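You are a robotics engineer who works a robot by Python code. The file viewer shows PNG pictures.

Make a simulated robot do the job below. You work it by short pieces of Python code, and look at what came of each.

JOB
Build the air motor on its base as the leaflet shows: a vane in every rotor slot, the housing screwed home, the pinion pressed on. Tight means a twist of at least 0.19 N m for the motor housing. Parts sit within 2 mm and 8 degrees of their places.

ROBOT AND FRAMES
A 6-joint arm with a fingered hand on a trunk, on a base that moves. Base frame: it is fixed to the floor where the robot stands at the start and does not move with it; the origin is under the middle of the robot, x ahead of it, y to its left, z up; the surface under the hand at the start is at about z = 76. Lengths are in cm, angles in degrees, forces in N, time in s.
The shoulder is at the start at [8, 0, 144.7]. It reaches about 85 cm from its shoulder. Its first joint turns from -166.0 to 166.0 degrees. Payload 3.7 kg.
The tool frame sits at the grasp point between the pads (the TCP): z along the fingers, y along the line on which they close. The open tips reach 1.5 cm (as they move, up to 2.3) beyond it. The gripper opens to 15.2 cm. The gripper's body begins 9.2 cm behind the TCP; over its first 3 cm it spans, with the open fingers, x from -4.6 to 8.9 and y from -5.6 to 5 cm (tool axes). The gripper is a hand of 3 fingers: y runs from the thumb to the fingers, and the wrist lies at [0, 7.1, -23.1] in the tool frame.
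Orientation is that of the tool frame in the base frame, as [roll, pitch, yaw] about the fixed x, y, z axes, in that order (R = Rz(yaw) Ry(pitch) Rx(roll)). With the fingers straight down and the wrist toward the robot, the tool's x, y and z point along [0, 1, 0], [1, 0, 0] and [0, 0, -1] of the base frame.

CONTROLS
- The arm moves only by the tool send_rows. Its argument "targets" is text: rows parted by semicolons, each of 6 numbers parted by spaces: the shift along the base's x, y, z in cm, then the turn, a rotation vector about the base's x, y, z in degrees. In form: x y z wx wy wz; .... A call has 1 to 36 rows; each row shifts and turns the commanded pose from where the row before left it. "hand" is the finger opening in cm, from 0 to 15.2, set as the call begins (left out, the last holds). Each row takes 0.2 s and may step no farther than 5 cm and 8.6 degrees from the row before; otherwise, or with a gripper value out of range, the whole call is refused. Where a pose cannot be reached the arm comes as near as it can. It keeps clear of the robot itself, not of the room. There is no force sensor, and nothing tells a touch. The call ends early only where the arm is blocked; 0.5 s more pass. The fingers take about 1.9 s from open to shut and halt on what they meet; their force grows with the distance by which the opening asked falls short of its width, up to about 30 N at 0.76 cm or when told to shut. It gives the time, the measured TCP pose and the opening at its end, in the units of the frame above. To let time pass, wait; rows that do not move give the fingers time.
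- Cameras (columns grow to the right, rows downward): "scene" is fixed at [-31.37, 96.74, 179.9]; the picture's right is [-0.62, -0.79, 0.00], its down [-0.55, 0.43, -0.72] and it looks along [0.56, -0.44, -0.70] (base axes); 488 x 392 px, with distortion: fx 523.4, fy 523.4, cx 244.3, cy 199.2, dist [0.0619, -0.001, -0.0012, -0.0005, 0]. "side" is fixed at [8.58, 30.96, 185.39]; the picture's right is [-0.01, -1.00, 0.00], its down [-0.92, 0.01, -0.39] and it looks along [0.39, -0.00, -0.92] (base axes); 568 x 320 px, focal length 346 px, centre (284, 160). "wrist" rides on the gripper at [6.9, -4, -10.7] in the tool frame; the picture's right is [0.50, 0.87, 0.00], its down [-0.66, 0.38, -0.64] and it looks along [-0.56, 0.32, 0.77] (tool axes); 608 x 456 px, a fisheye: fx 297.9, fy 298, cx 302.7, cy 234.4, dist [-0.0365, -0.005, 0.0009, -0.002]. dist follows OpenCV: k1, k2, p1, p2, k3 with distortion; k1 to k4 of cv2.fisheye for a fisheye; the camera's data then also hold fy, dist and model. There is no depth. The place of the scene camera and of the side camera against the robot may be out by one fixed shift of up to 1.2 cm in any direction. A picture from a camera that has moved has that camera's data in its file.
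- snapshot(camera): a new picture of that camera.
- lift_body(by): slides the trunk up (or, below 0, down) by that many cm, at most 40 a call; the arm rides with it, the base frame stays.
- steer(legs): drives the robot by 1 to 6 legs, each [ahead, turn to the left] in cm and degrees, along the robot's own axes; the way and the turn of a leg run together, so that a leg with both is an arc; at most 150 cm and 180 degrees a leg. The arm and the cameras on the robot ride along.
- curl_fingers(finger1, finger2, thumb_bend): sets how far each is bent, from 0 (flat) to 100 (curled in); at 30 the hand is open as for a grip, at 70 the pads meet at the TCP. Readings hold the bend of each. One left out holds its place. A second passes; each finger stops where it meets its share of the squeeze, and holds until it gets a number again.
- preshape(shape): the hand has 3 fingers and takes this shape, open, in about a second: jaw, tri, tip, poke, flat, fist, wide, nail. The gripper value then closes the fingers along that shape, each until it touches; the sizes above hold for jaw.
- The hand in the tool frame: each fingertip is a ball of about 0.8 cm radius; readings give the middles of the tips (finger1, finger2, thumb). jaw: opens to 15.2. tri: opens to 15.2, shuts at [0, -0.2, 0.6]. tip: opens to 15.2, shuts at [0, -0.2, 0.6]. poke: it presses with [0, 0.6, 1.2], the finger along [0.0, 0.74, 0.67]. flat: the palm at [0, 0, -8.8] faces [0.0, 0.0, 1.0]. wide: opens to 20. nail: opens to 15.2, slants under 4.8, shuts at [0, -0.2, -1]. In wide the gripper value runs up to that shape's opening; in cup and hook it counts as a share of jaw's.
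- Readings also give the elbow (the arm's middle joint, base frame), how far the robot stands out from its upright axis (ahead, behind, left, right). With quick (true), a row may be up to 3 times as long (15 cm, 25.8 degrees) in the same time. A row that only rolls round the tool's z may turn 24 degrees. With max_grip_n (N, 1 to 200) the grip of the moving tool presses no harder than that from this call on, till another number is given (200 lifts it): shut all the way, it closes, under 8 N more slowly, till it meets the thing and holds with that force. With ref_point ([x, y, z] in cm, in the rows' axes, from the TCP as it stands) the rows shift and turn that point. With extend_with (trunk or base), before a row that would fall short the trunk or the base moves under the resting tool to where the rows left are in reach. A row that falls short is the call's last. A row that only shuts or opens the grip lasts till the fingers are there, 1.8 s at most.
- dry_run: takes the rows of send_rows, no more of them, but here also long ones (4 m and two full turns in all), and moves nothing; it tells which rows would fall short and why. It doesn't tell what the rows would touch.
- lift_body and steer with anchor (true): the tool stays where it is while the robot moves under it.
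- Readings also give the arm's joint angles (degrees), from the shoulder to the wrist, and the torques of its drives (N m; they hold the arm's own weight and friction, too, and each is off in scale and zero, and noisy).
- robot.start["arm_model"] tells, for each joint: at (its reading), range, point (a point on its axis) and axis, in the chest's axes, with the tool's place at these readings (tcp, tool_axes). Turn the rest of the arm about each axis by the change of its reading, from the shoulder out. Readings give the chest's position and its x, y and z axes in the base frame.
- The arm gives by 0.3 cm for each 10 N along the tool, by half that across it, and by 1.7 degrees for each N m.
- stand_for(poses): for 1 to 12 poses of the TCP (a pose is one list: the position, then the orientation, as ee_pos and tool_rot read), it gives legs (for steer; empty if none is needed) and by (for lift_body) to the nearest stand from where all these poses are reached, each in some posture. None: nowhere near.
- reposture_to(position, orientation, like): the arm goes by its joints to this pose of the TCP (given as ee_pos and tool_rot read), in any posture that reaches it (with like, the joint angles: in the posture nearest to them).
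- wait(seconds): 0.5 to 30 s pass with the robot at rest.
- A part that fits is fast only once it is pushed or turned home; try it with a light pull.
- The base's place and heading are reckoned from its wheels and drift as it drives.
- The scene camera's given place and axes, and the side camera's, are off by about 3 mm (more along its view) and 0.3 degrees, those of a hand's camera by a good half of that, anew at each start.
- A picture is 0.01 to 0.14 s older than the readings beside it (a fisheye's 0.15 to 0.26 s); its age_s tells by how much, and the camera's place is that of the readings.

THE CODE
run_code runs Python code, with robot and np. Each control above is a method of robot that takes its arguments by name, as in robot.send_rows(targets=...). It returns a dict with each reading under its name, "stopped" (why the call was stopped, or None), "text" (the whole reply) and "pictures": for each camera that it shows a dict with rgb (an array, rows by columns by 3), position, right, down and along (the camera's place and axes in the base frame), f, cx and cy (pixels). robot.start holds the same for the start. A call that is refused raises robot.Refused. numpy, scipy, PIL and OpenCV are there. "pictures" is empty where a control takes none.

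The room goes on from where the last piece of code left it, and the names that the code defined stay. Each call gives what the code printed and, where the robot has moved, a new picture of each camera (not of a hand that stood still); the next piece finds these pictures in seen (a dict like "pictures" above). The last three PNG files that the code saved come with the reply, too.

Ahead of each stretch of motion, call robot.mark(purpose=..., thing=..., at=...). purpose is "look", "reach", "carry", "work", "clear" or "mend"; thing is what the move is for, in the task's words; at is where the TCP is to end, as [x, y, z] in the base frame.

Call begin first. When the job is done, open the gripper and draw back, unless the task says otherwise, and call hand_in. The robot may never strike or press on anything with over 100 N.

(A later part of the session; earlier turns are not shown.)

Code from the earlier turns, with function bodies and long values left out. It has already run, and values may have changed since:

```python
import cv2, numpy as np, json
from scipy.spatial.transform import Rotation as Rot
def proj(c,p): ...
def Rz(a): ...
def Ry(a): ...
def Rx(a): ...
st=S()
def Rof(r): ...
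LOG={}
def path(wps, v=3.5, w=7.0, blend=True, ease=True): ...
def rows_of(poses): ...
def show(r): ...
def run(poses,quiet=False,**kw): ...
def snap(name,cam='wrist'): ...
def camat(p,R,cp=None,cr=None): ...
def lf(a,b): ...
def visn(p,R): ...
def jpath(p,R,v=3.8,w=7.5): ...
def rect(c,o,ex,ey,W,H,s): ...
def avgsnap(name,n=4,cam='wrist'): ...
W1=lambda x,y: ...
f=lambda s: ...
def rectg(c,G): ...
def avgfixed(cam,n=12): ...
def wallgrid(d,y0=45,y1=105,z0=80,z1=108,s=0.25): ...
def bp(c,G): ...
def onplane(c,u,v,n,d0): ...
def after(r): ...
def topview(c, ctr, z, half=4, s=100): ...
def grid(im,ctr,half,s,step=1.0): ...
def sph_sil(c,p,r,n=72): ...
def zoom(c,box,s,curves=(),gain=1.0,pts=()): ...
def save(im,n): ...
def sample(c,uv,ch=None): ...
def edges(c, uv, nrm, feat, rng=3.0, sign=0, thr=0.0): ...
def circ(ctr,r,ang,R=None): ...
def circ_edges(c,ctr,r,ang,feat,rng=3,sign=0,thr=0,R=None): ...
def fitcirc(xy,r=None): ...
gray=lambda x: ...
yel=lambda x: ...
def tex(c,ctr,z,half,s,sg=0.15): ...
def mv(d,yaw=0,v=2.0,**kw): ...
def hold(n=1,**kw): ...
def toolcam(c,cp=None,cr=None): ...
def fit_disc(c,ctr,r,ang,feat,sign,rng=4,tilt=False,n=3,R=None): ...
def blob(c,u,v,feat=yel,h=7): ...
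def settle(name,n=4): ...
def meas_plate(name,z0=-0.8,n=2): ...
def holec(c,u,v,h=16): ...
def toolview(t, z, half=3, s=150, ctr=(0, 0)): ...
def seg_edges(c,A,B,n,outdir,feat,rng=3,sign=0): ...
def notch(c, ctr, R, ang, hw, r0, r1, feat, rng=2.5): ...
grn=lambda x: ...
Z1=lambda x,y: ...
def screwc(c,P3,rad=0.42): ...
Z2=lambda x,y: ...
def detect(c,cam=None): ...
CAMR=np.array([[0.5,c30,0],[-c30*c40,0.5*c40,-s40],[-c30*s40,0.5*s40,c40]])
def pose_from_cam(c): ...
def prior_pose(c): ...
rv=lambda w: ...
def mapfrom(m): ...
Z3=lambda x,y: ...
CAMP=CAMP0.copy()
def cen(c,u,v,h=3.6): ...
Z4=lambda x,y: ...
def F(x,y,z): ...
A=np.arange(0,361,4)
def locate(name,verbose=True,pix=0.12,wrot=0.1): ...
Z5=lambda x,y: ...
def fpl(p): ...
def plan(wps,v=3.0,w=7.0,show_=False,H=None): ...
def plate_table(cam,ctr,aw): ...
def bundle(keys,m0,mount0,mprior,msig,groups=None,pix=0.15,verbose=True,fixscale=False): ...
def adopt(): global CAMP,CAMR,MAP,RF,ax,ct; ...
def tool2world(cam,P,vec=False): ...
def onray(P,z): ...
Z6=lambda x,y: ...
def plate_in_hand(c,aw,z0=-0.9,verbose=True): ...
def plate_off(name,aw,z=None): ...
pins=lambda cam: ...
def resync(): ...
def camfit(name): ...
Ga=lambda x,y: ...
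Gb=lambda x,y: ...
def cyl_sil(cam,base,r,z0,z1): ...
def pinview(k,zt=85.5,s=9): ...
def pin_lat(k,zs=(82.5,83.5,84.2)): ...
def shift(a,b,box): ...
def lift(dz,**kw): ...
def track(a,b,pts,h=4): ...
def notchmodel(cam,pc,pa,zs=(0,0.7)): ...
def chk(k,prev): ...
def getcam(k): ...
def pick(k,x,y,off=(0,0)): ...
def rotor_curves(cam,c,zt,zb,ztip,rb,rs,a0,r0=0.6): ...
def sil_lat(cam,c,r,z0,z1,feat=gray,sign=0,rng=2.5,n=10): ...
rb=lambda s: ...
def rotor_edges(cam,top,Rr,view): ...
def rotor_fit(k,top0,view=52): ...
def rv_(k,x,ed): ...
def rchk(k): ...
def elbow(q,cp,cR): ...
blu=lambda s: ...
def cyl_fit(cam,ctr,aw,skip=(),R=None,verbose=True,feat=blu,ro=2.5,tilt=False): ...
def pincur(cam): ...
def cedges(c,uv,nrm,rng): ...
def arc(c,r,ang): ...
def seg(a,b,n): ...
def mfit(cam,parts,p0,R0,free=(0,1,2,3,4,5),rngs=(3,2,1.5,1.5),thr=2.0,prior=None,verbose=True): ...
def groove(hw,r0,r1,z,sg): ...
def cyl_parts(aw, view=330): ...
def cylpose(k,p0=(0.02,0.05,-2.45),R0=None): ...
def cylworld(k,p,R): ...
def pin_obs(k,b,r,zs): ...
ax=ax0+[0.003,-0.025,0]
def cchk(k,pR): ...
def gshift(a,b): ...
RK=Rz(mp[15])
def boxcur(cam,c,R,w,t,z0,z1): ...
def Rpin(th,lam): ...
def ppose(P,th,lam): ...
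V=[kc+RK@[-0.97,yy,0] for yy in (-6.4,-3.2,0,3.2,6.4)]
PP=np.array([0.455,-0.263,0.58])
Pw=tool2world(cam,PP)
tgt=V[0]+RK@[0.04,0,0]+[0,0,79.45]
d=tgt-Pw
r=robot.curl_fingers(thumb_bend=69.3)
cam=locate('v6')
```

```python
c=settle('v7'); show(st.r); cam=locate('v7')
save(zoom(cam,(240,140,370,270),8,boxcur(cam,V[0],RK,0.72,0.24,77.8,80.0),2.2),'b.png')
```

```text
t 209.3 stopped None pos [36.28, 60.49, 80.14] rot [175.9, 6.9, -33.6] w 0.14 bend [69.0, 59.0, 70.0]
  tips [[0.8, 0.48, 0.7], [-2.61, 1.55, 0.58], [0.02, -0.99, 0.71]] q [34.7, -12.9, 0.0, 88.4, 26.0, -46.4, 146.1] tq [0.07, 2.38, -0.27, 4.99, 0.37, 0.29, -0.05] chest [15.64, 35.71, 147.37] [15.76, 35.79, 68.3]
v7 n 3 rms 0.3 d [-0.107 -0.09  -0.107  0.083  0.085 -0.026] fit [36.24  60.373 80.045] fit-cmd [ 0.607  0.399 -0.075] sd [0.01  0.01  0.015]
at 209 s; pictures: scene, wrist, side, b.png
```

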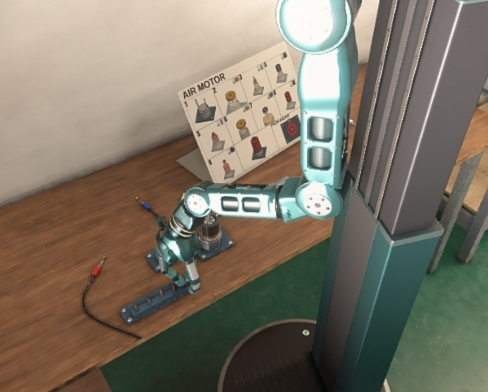

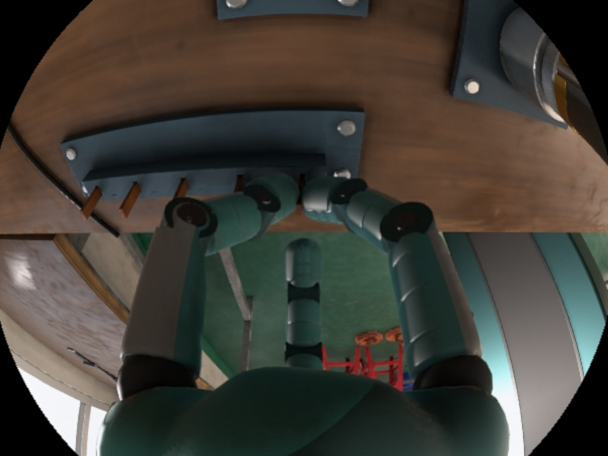

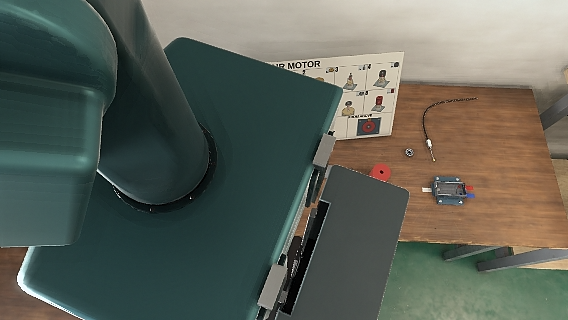

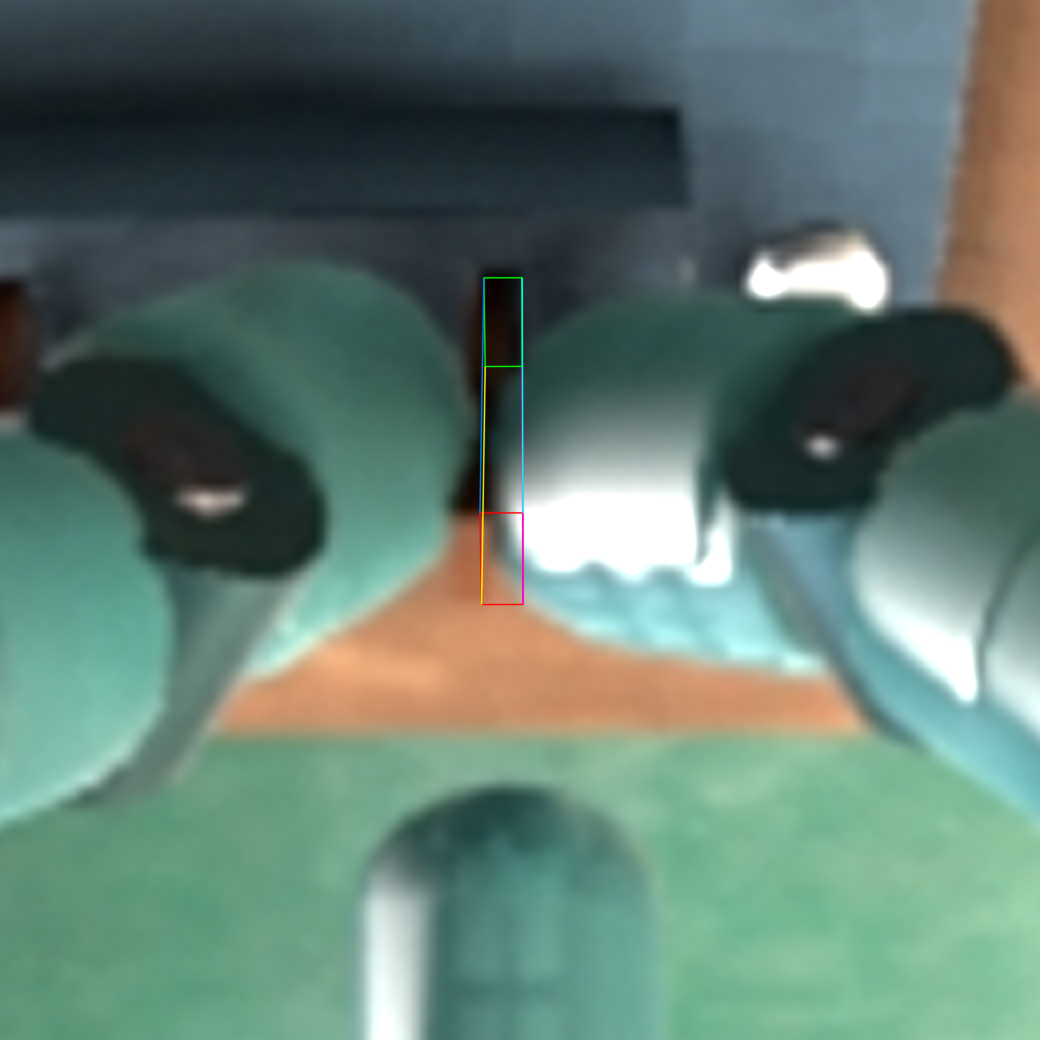

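```python
c=settle('v8'); show(st.r); cam=locate('v8')
save(zoom(cam,(240,140,370,270),8,boxcur(cam,V[0],RK,0.72,0.24,77.8,80.0),2.2),'b.png')
```

```text
t 209.8 stopped None pos [36.26, 60.48, 80.11] rot [175.9, 6.9, -33.6] w 0.26 bend [69.0, 59.0, 69.0]
  tips [[0.86, 0.52, 0.72], [-2.61, 1.55, 0.58], [0.02, -0.98, 0.58]] q [34.7, -12.9, 0.0, 88.3, 26.0, -46.4, 146.1] tq [0.17, 3.3, -0.33, 5.01, 0.42, 0.39, -0.1] chest [15.64, 35.71, 147.37] [15.76, 35.79, 68.3]
v8 n 3 rms 0.22 d [-0.098 -0.085 -0.073  0.071  0.077  0.008] fit [36.232 60.37  80.05 ] fit-cmd [ 0.599  0.396 -0.07 ] sd [0.01  0.009 0.014]
at 210 s; pictures: scene, wrist, side, b.png
```

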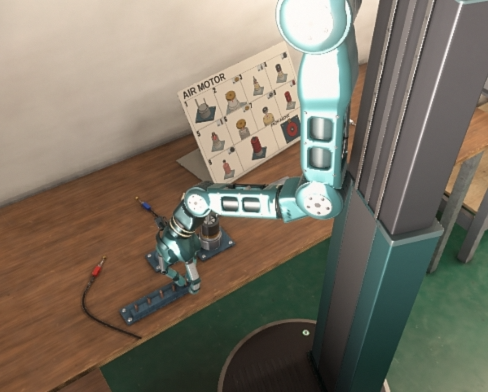

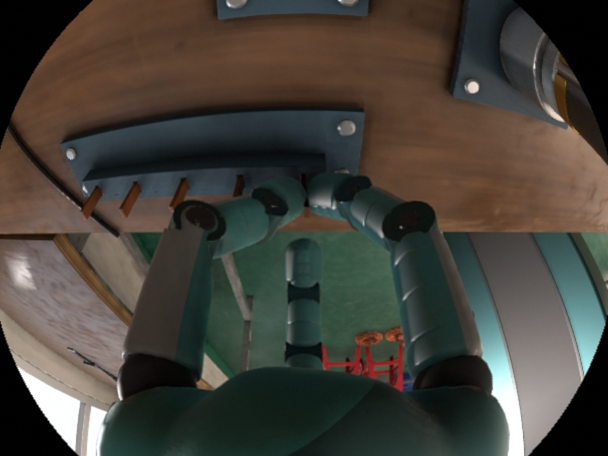

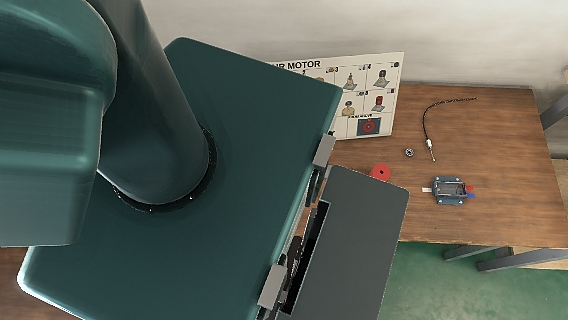

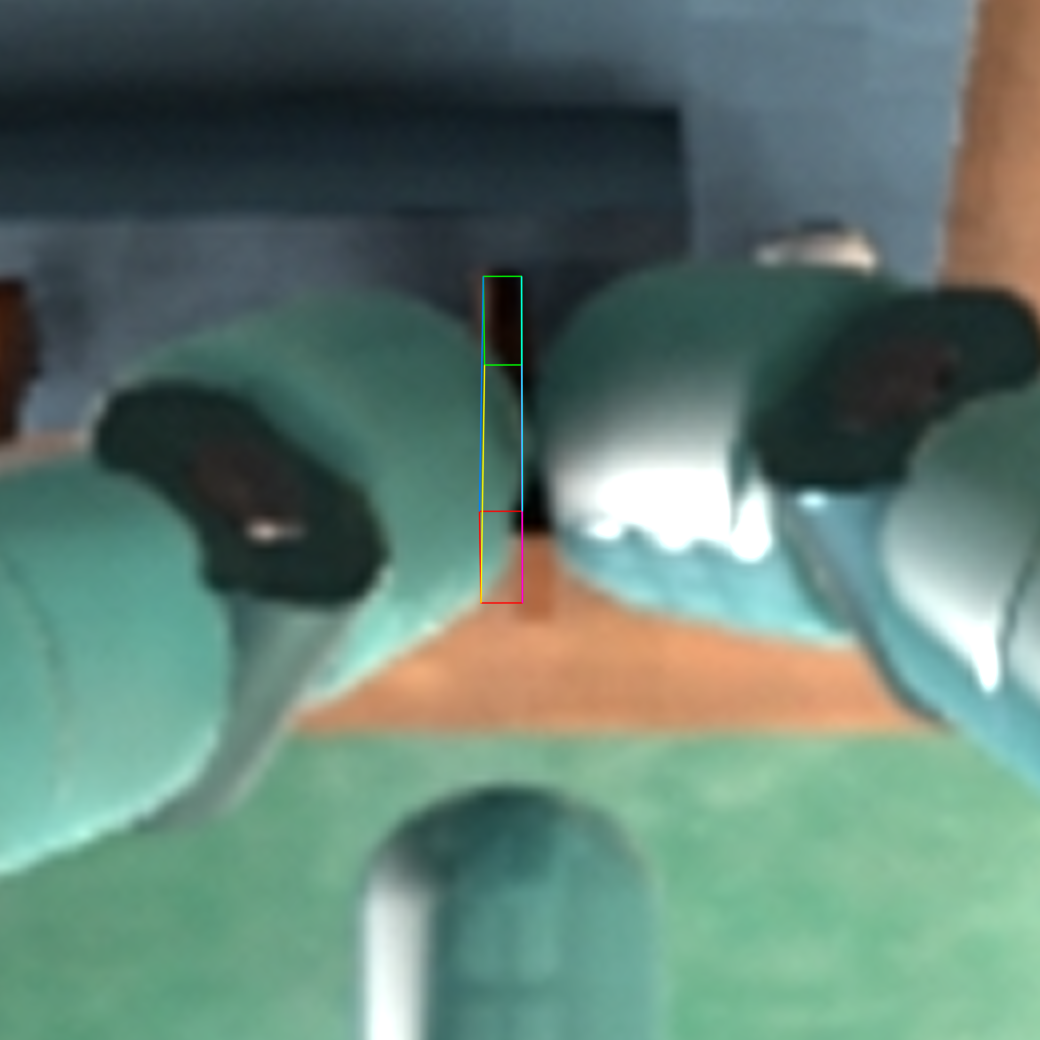

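```python
r=hold(1,max_grip_n=200,quiet=True); print(r['fingertips'])
r=robot.curl_fingers(finger1=69.4,thumb_bend=69.4); print(r['fingertips'])
ims=[]
for i in range(4):
    r=robot.wait(seconds=0.5); st.r=r; c=snap('_t%d'%i); print(r['clock'],r['fingertips'],r['gripper_width'])
    ims.append(zoom(c,(280,165,330,230),8,(),2.2))
save(np.hstack(ims),'b.png')
```

```text
[[0.57, 0.33, 0.72], [-2.61, 1.55, 0.58], [0.01, -1.1, 0.74]]
[[0.8, 0.49, 0.67], [-2.61, 1.55, 0.58], [-0.04, -1.02, 0.68]]
212.2 [[0.91, 0.49, 0.61], [-2.61, 1.55, 0.58], [-0.03, -1.02, 0.58]] 0.25
212.7 [[0.91, 0.49, 0.61], [-2.61, 1.55, 0.58], [-0.03, -1.02, 0.58]] 0.25
213.2 [[0.91, 0.49, 0.61], [-2.61, 1.55, 0.58], [0.04, -1.07, 0.7]] 0.33
213.7 [[0.96, 0.77, 0.72], [-2.61, 1.55, 0.58], [0.09, -0.75, 0.52]] 0.28
at 214 s; pictures: scene, wrist, side, b.png
```

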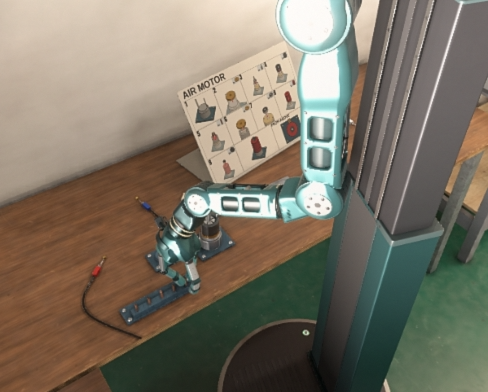

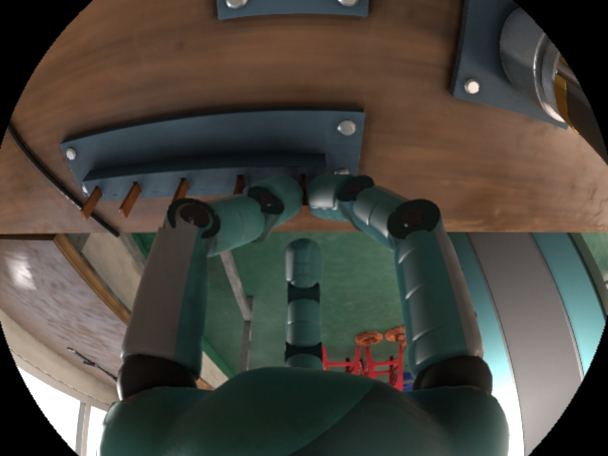

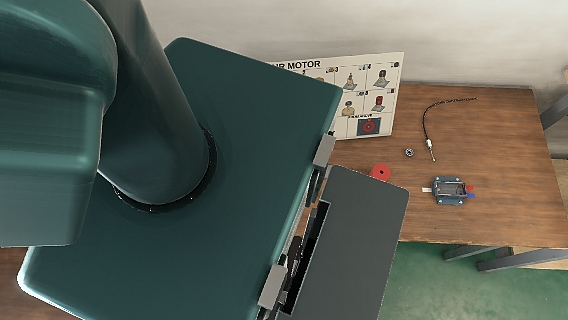

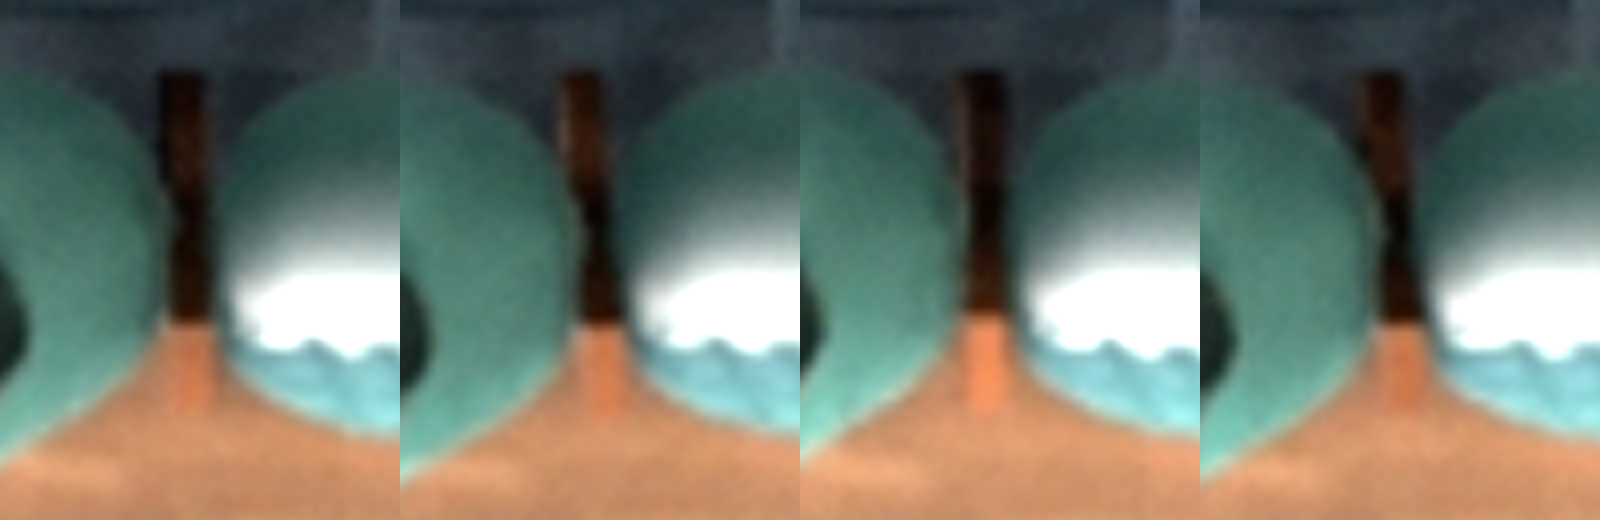

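```python
def watch(n,name='b.png',box=(280,165,330,230),s=6):
    ims=[]
    for i in range(n):
        r=robot.wait(seconds=0.5); st.r=r; c=snap('_t%d'%i); T=np.array(r['fingertips'])
        print(r['clock'],'f1 r %.2f z %.2f'%(np.hypot(*T[0,:2]),T[0,2]),'th r %.2f z %.2f'%(np.hypot(*T[2,:2]),T[2,2]),'f2 r %.2f'%np.hypot(*T[1,:2]),r['gripper_width'],r['bend'],r['ee_pos'])
        ims.append(zoom(c,box,s,(),2.2))
    save(np.hstack(ims),name)
watch(6)
```

```text
214.2 f1 r 0.87 z 0.74 th r 1.27 z 0.66 f2 r 3.04 0.29 [69.0, 59.0, 69.0] [36.26, 60.48, 80.12]
214.7 f1 r 1.28 z 0.48 th r 0.90 z 0.47 f2 r 3.04 0.4 [68.0, 59.0, 68.0] [36.26, 60.49, 80.12]
215.5 f1 r 1.01 z 0.65 th r 1.11 z 0.64 f2 r 3.04 0.34 [69.0, 59.0, 69.0] [36.26, 60.48, 80.12]
216.0 f1 r 1.01 z 0.65 th r 1.11 z 0.64 f2 r 3.04 0.34 [69.0, 59.0, 69.0] [36.26, 60.48, 80.12]
216.5 f1 r 1.01 z 0.65 th r 1.11 z 0.64 f2 r 3.04 0.34 [69.0, 59.0, 69.0] [36.26, 60.49, 80.12]
217.0 f1 r 1.01 z 0.65 th r 1.11 z 0.64 f2 r 3.04 0.34 [69.0, 59.0, 69.0] [36.26, 60.48, 80.12]
at 217 s; pictures: scene, wrist, side, b.png
```

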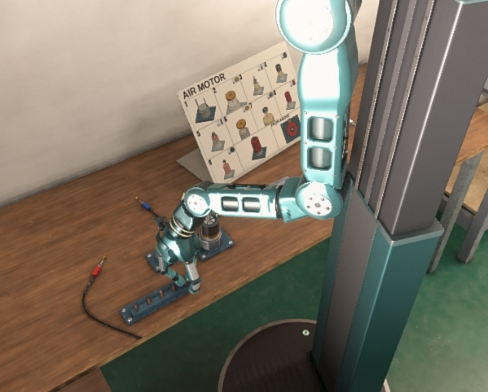

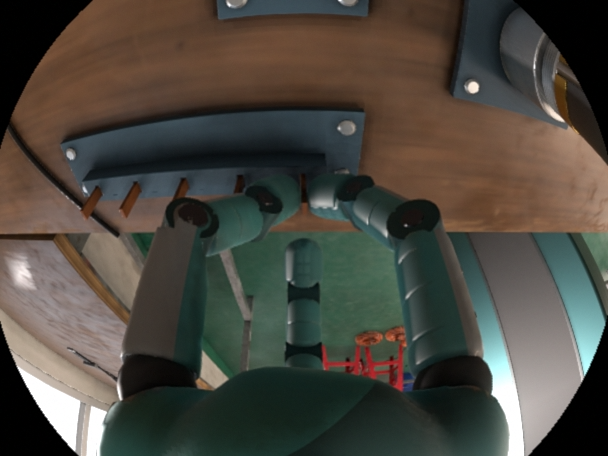

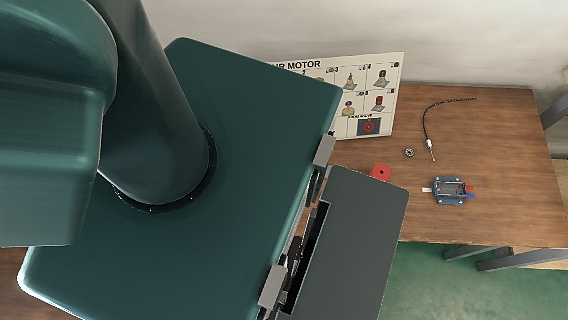

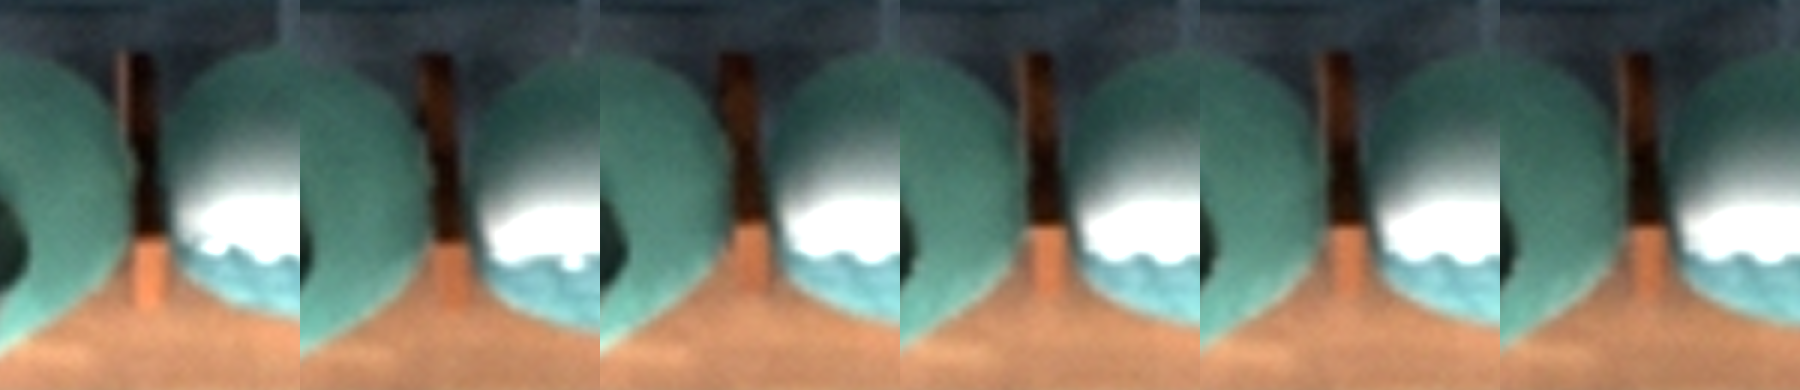

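```python
r=robot.curl_fingers(finger1=70.2,thumb_bend=70.2); print(r['fingertips'])
watch(6)
```

```text
[[0.76, 0.38, 0.72], [-2.61, 1.55, 0.58], [0.08, -0.87, 0.61]]
218.5 f1 r 0.89 z 0.68 th r 0.87 z 0.61 f2 r 3.04 0.0 [70.0, 59.0, 69.0] [36.26, 60.48, 80.11]
219.0 f1 r 0.89 z 0.68 th r 0.87 z 0.61 f2 r 3.04 0.0 [70.0, 59.0, 69.0] [36.27, 60.48, 80.12]
219.5 f1 r 0.89 z 0.68 th r 0.87 z 0.61 f2 r 3.04 0.0 [70.0, 59.0, 69.0] [36.27, 60.48, 80.12]
220.1 f1 r 0.89 z 0.68 th r 0.87 z 0.61 f2 r 3.04 0.0 [70.0, 59.0, 69.0] [36.27, 60.49, 80.12]
220.6 f1 r 0.89 z 0.68 th r 0.87 z 0.61 f2 r 3.04 0.0 [70.0, 59.0, 69.0] [36.27, 60.48, 80.12]
221.1 f1 r 0.89 z 0.68 th r 0.87 z 0.61 f2 r 3.04 0.0 [70.0, 59.0, 69.0] [36.27, 60.49, 80.12]
at 221 s; pictures: scene, wrist, side, b.png
```

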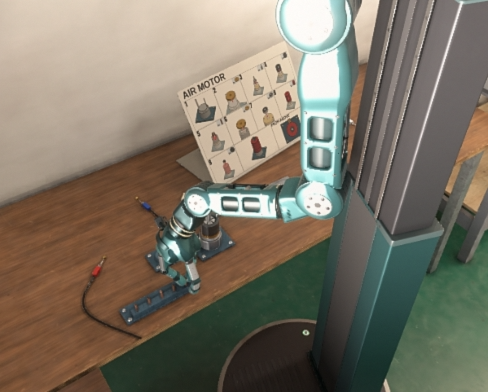

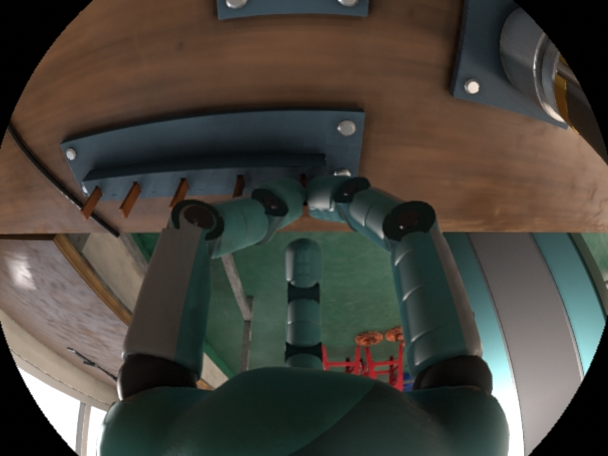

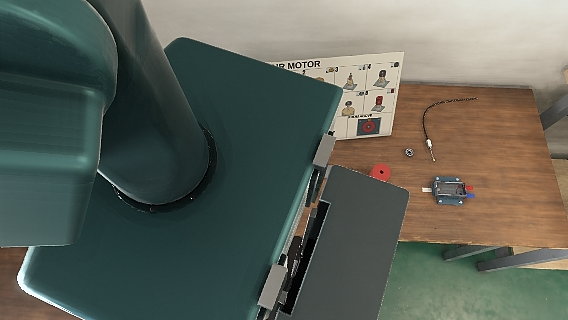

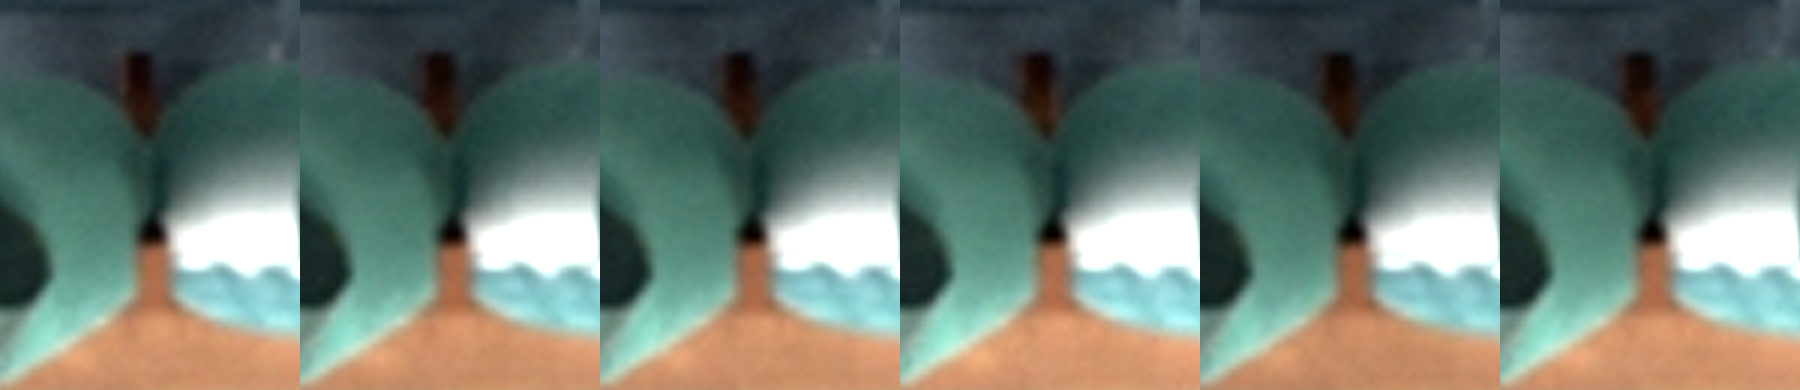

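```python
robot.mark(purpose='carry',thing='first vane',at=[44.8,46.8,86.4])
r=mv([0,0,2.0],v=0.6)
c=settle('v9'); show(st.r); cam=locate('v9')
save(zoom(cam,(260,130,350,230),10,(),2.2),'b.png')
```

```text
t 222.3 stopped None pos [36.24, 60.35, 82.02] rot [175.9, 6.9, -33.6] w 0.0 bend [70.0, 59.0, 69.0]
  tips [[0.79, 0.52, 0.59], [-2.61, 1.55, 0.58], [0.08, -0.87, 0.61]] q [35.0, -13.9, 0.0, 93.7, 24.5, -50.5, 148.3] tq [0.2, 2.67, -0.14, 5.4, 0.32, 0.31, -0.03] chest [15.63, 35.7, 147.37] [15.76, 35.79, 68.3]
  err [ 0.606  0.376 -0.1  ] [-0.079  0.025 -0.147]
t 222.8 stopped None pos [36.24, 60.34, 82.0] rot [175.9, 6.9, -33.6] w 0.0 bend [70.0, 59.0, 69.0]
  tips [[0.79, 0.52, 0.59], [-2.61, 1.55, 0.58], [0.08, -0.87, 0.61]] q [35.0, -13.9, 0.0, 93.7, 24.5, -50.5, 148.4] tq [0.14, 3.34, -0.43, 5.13, 0.41, 0.42, -0.08] chest [15.64, 35.71, 147.37] [15.76, 35.79, 68.3]
v9 n 4 rms 0.17 d [ 0.02  -0.077 -0.004 -0.049  0.104 -0.077] fit [36.389 60.365 82.06 ] fit-cmd [ 0.755  0.391 -0.06 ] sd [0.014 0.009 0.013]
at 223 s; pictures: scene, wrist, side, b.png
```

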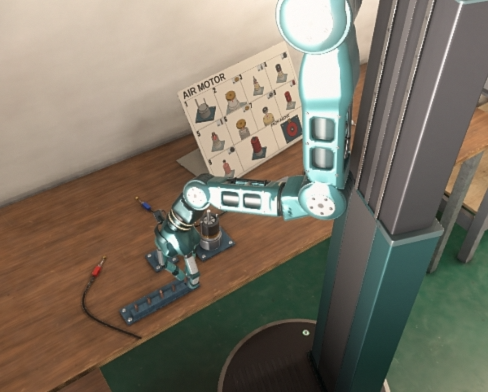

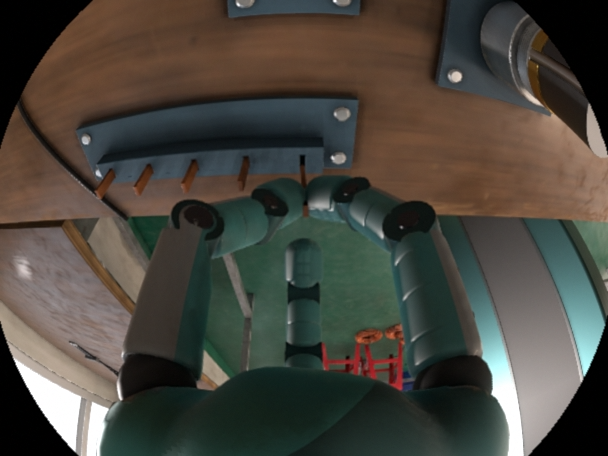

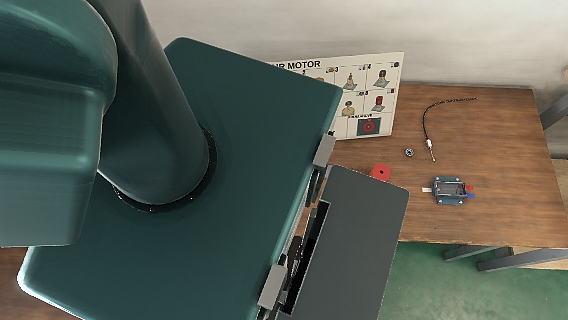

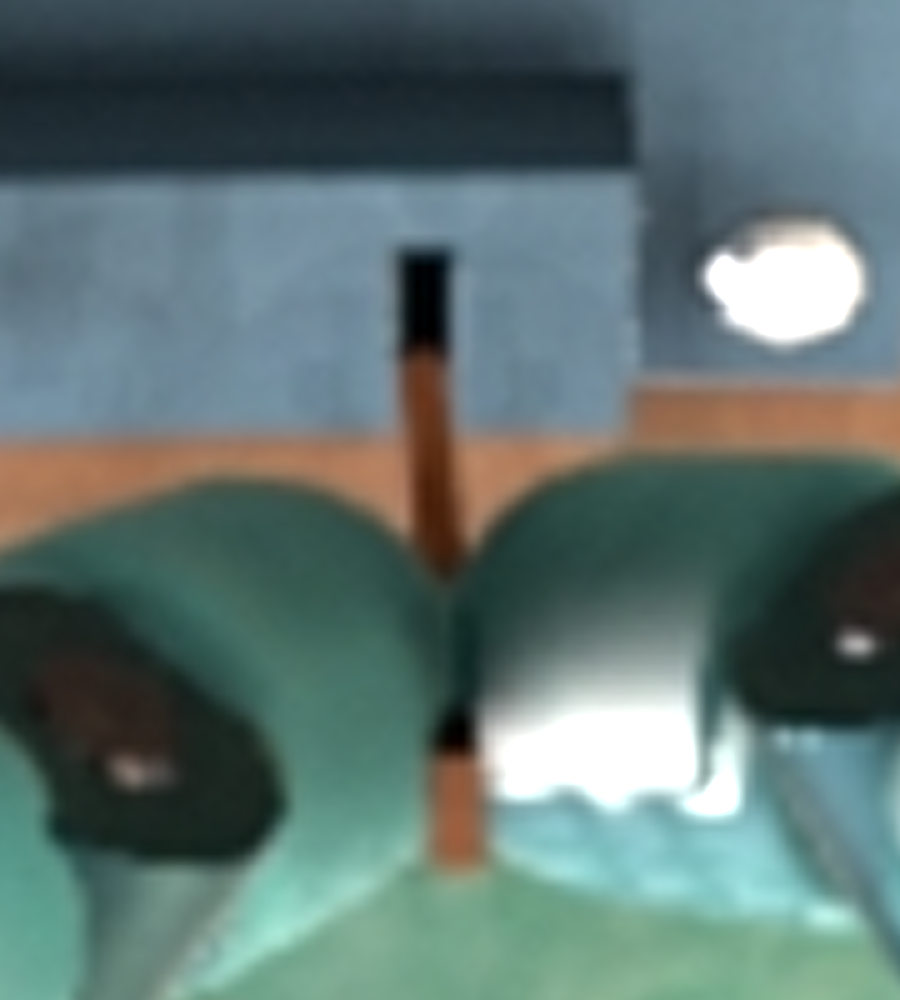

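```python
VL,VW,VT=3.36,0.72,0.23
def world2tool(cam,P,vec=False):
    Rc=np.array([cam['right'],cam['down'],cam['along']])
    if vec: return np.array(P)@Rc.T@CAMR
    return CAMP+(np.array(P)-cam['position'])@Rc.T@CAMR
def vane_parts(lo=1.0,top=True,bottom=True):
    w,t=VW/2,VT/2; ps=[]
    if lo>0: ps+=[seg([w,t,0.15],[w,t,lo],10),seg([w,-t,0.15],[w,-t,lo],10)]
    if bottom: ps+=[seg([w,-0.04,0],[w,0.04,0],4)]
    if top: ps+=[seg([w,-0.04,VL],[w,0.04,VL],4),seg([-w,-0.04,VL],[-w,0.04,VL],2),seg([w-0.1,t,VL],[-w+0.12,t,VL],5),seg([w-0.1,-t,VL],[-w+0.12,-t,VL],5)]
    return ps
def vcur(cam,p,R): return boxcur(cam,p,R,VW,VT,0,VL)
def vane_fit(k,p0,R0,anchor,rngs=(4,2.5,1.5,1.2),**kw):
    t=toolcam(LOG[k]); A0,hh=anchor   # A0: tool point that the vane's axis passes (in its own plane)
    def prior(p,R):
        d=R.T@(A0-p); return np.array([d[0]/0.03*0.3, (R[:,0]@R0[:,1])/np.radians(4)*0.3])
    return mfit(t,vane_parts(**kw),p0,R0,rngs=rngs,prior=prior)
camg=LOG['v8']['cam']
p0=world2tool(camg,V[0]+[0,0,76.64]); R0=np.array([world2tool(camg,RK[:,i],True) for i in range(3)]).T
anc=(world2tool(camg,V[0]+[0,0,77.5]),0.9)
R0=R0@Rx(2.5)
pv,Rv,e,_=vane_fit('v9',p0,R0,anc)
t=toolcam(LOG['v9']); a=zoom(t,(285,155,325,225),14,vcur(t,pv,Rv),2.2,pts=[e]); a0=zoom(t,(285,155,325,225),14,(),2.2)
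print('pinch in vane frame',Rv.T@(np.array([0.39,-0.22,0.62])-pv))
cam=LOG['v9']['cam']; Rw=np.array([tool2world(cam,Rv[:,i],True) for i in range(3)]).T; print('world tilt',Rot.from_matrix(RK.T@Rw).as_rotvec(degrees=True),'bottom',tool2world(cam,pv)-V[0])
def rotor_parts(view,hide=(),slots=range(5),a0=0):
    ang=np.arange(0,360,4.); dd=lambda a:np.abs((ang-a+180)%360-180); m=dd(view-a0+180)>32
    for i in range(5): m&=dd(72*i)>10
    ps=[arc([0,0,0],1.39,ang[m])]
    for i in slots:
        if abs((72*i+a0-view)%360-180)<50: continue
        Ra=Rz(72*i)
        ps+=[seg(Ra@[0.75,s*0.15,0],Ra@[1.28,s*0.15,0],6) for s in (1,-1)]+[seg(Ra@[0.63,-0.07,0],Ra@[0.63,0.07,0],3)]
    return ps
cam=LOG['c11']['cam']
pr,Rr,e,Wm=mfit(cam,rotor_parts(-8,a0=-21),F(0,0,84.8),Rz(-21),free=(0,1,2,5),rngs=(2,1.5,1.2))
print('rotor',pr-ax,np.degrees(np.arctan2(Rr[1,0],Rr[0,0])))
b=zoom(cam,(270,135,340,205),14,[proj(cam,circ(pr,1.39,A))],1.8,pts=[e])
save(np.hstack([a0,a,b]),'a.png')
```

```text
mfit n 40 / 40 med 0.141 p [ 0.644 -0.437  3.039] rot [-1.197 -2.807  0.061] sd [0.025 0.026 0.052 0.704 0.619 3.241]
pinch in vane frame [-0.112  0.06   2.438]
world tilt [ 2.711  3.018 -0.181] bottom [ 0.128  0.027 78.942]
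mfit n 99 / 99 med 0.159 p [44.8   47.305 84.884] rot [0.    0.    0.004] sd [0.023 0.005 0.047 0.314]
rotor [-0.007 -0.014 84.884] -20.995839615159593
at 223 s; pictures: none, as the robot has not moved
```

```python
save(np.hstack([a0,a]),'a.png'); save(b,'b.png')
ims=[]
for k in ('v4','_t5'):
    t=toolcam(LOG[k]); ims.append(zoom(t,(285,155,325,225),14,vcur(t,pv,Rv) if k!='v4' else vcur(t,p0,R0@Rx(-2.5)),2.2))
save(np.hstack(ims),'c.png')
```

```text
at 223 s; pictures: a.png, b.png, c.png
```

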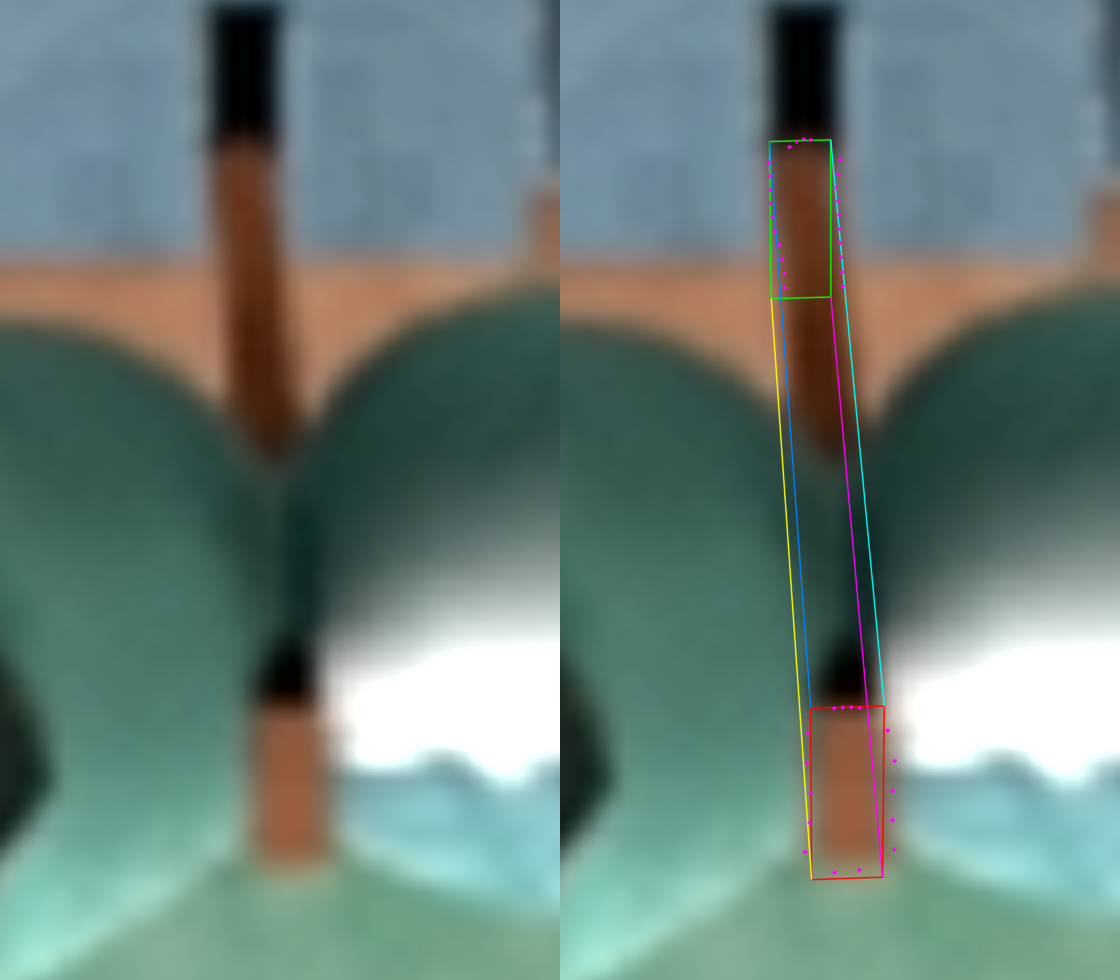

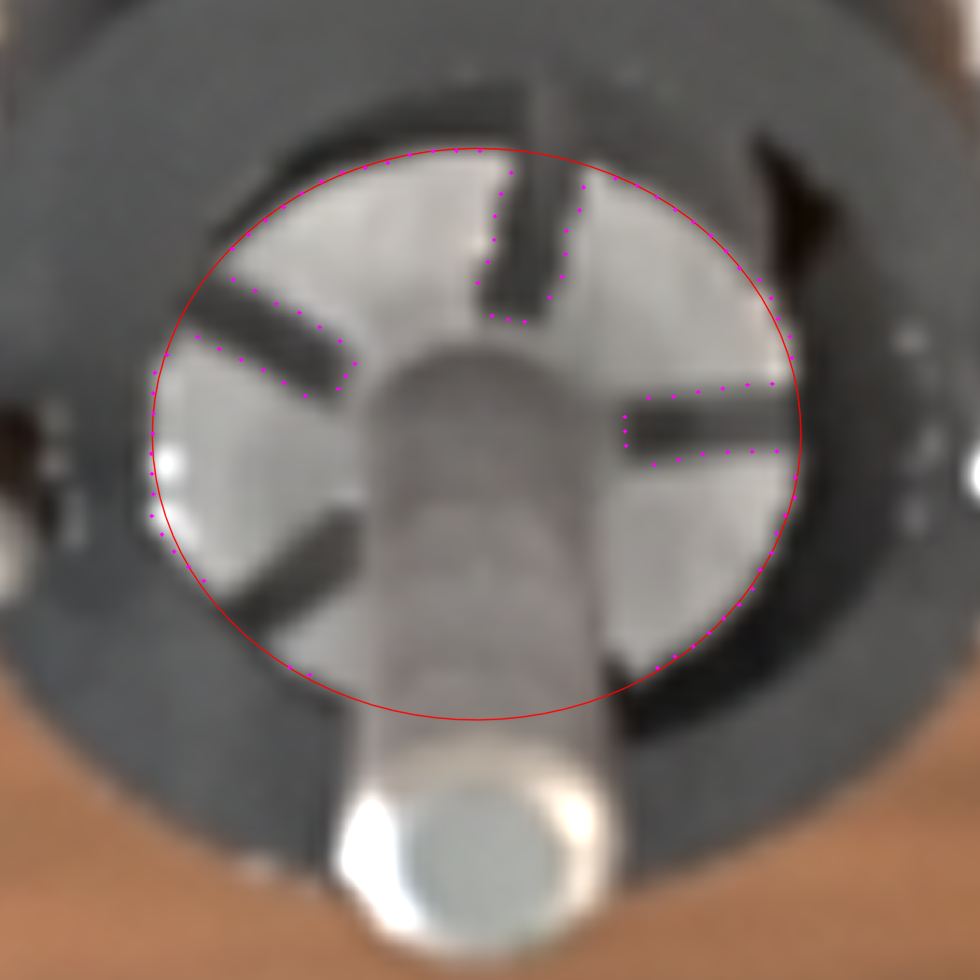

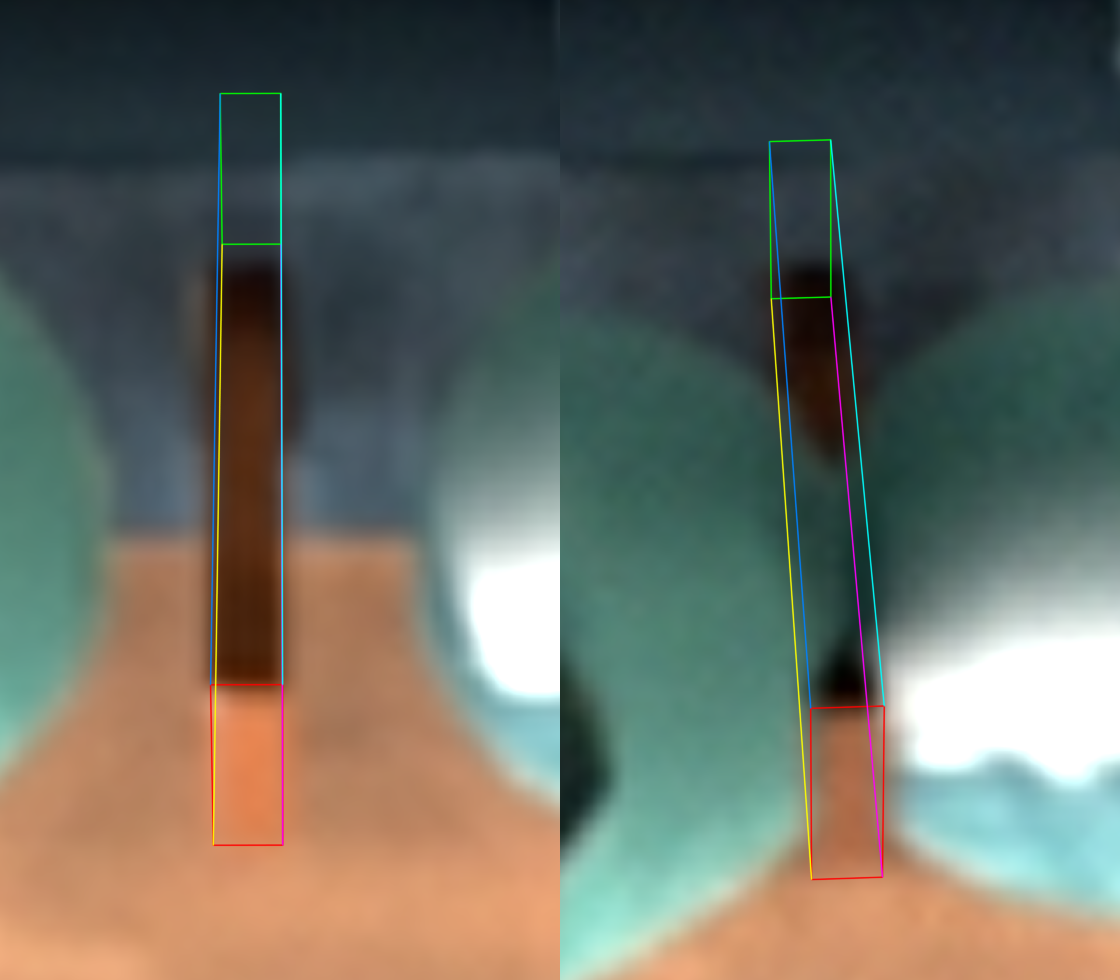

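```python
ZR=84.83; rc=np.array([44.80,47.305,0.])
def vdes(th,r,z,tilt):
    return rc+Rz(th)@[r,0,0]+[0,0,z],Rz(th)@Ry(tilt)
def hand_for(Pd,Rd,pv,Rv):
    R=Rd@Rv.T; return Pd-R@pv,R
Pd,Rd=vdes(-21,1.5,ZR+0.8,4.5); ph,Rh=hand_for(Pd,Rd,pv,Rv)
DO=np.array([0.58,0.42,0.0]); print(ph,Rot.from_matrix(Rh).as_euler('xyz',degrees=True))
pc=ph-DO
ps=plan([(st.p+[0.3,-0.5,2.5],st.R),([42.5,52.0,90.6],Rh),(pc+[0,0.5,2.0],Rh),(pc+[0,0,1.3],Rh)],v=2.8)
sp,sR=st.p.copy(),st.R; st.p,st.R=ps[-1]; ps2=path([(pc,Rh)],v=0.7); st.p,st.R=sp,sR
r=run(ps+ps2)
c=settle('v10'); cam=locate('v10')
t=toolcam(c)
def slotcur(cam,th,z=ZR,c_=None):
    c_=rc if c_ is None else c_; Ra=Rz(th); q=np.array([[1.38,0.15,0],[0.63,0.15,0],[0.63,-0.15,0],[1.38,-0.15,0]])@Ra.T+[c_[0],c_[1],z]
    return [proj(cam,q),proj(cam,circ([c_[0],c_[1],z],1.39,A))]
save(np.hstack([zoom(t,(262,135,345,245),9,(),2.2),zoom(t,(262,135,345,245),9,vcur(t,pv,Rv)[:2]+slotcur(cam,-21),2.2)]),'a.png')
```

```text
[45.995 46.951 88.755] [172.691   6.886 -51.522]
rows 9 min margin 20.2 at 5 max joint step 5.9 last q [ 71.303  -7.5     0.    106.331  26.312 -78.168 139.757]
t 225.8 stopped None pos [46.15, 46.83, 88.91] rot [172.6, 6.7, -51.6] w 0.0 bend [70.0, 59.0, 69.0]
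  tips [[0.79, 0.52, 0.59], [-2.61, 1.55, 0.58], [0.08, -0.87, 0.61]] q [70.4, -6.4, 0.0, 102.5, 26.1, -75.2, 139.3] tq [-0.12, 5.34, -0.25, 5.15, 0.57, 0.38, -0.14] chest [15.64, 35.71, 147.37] [15.76, 35.79, 68.3]
  err [0.735 0.299 0.155] [-0.202 -0.045 -0.067]
v10 n 7 rms 0.28 d [-0.104 -0.038 -0.078 -0.192  0.001  0.002] fit [46.127 46.845 88.795] fit-cmd [0.712 0.314 0.04 ] sd [0.022 0.021 0.034]
at 226 s; pictures: scene, wrist, side, a.png
```

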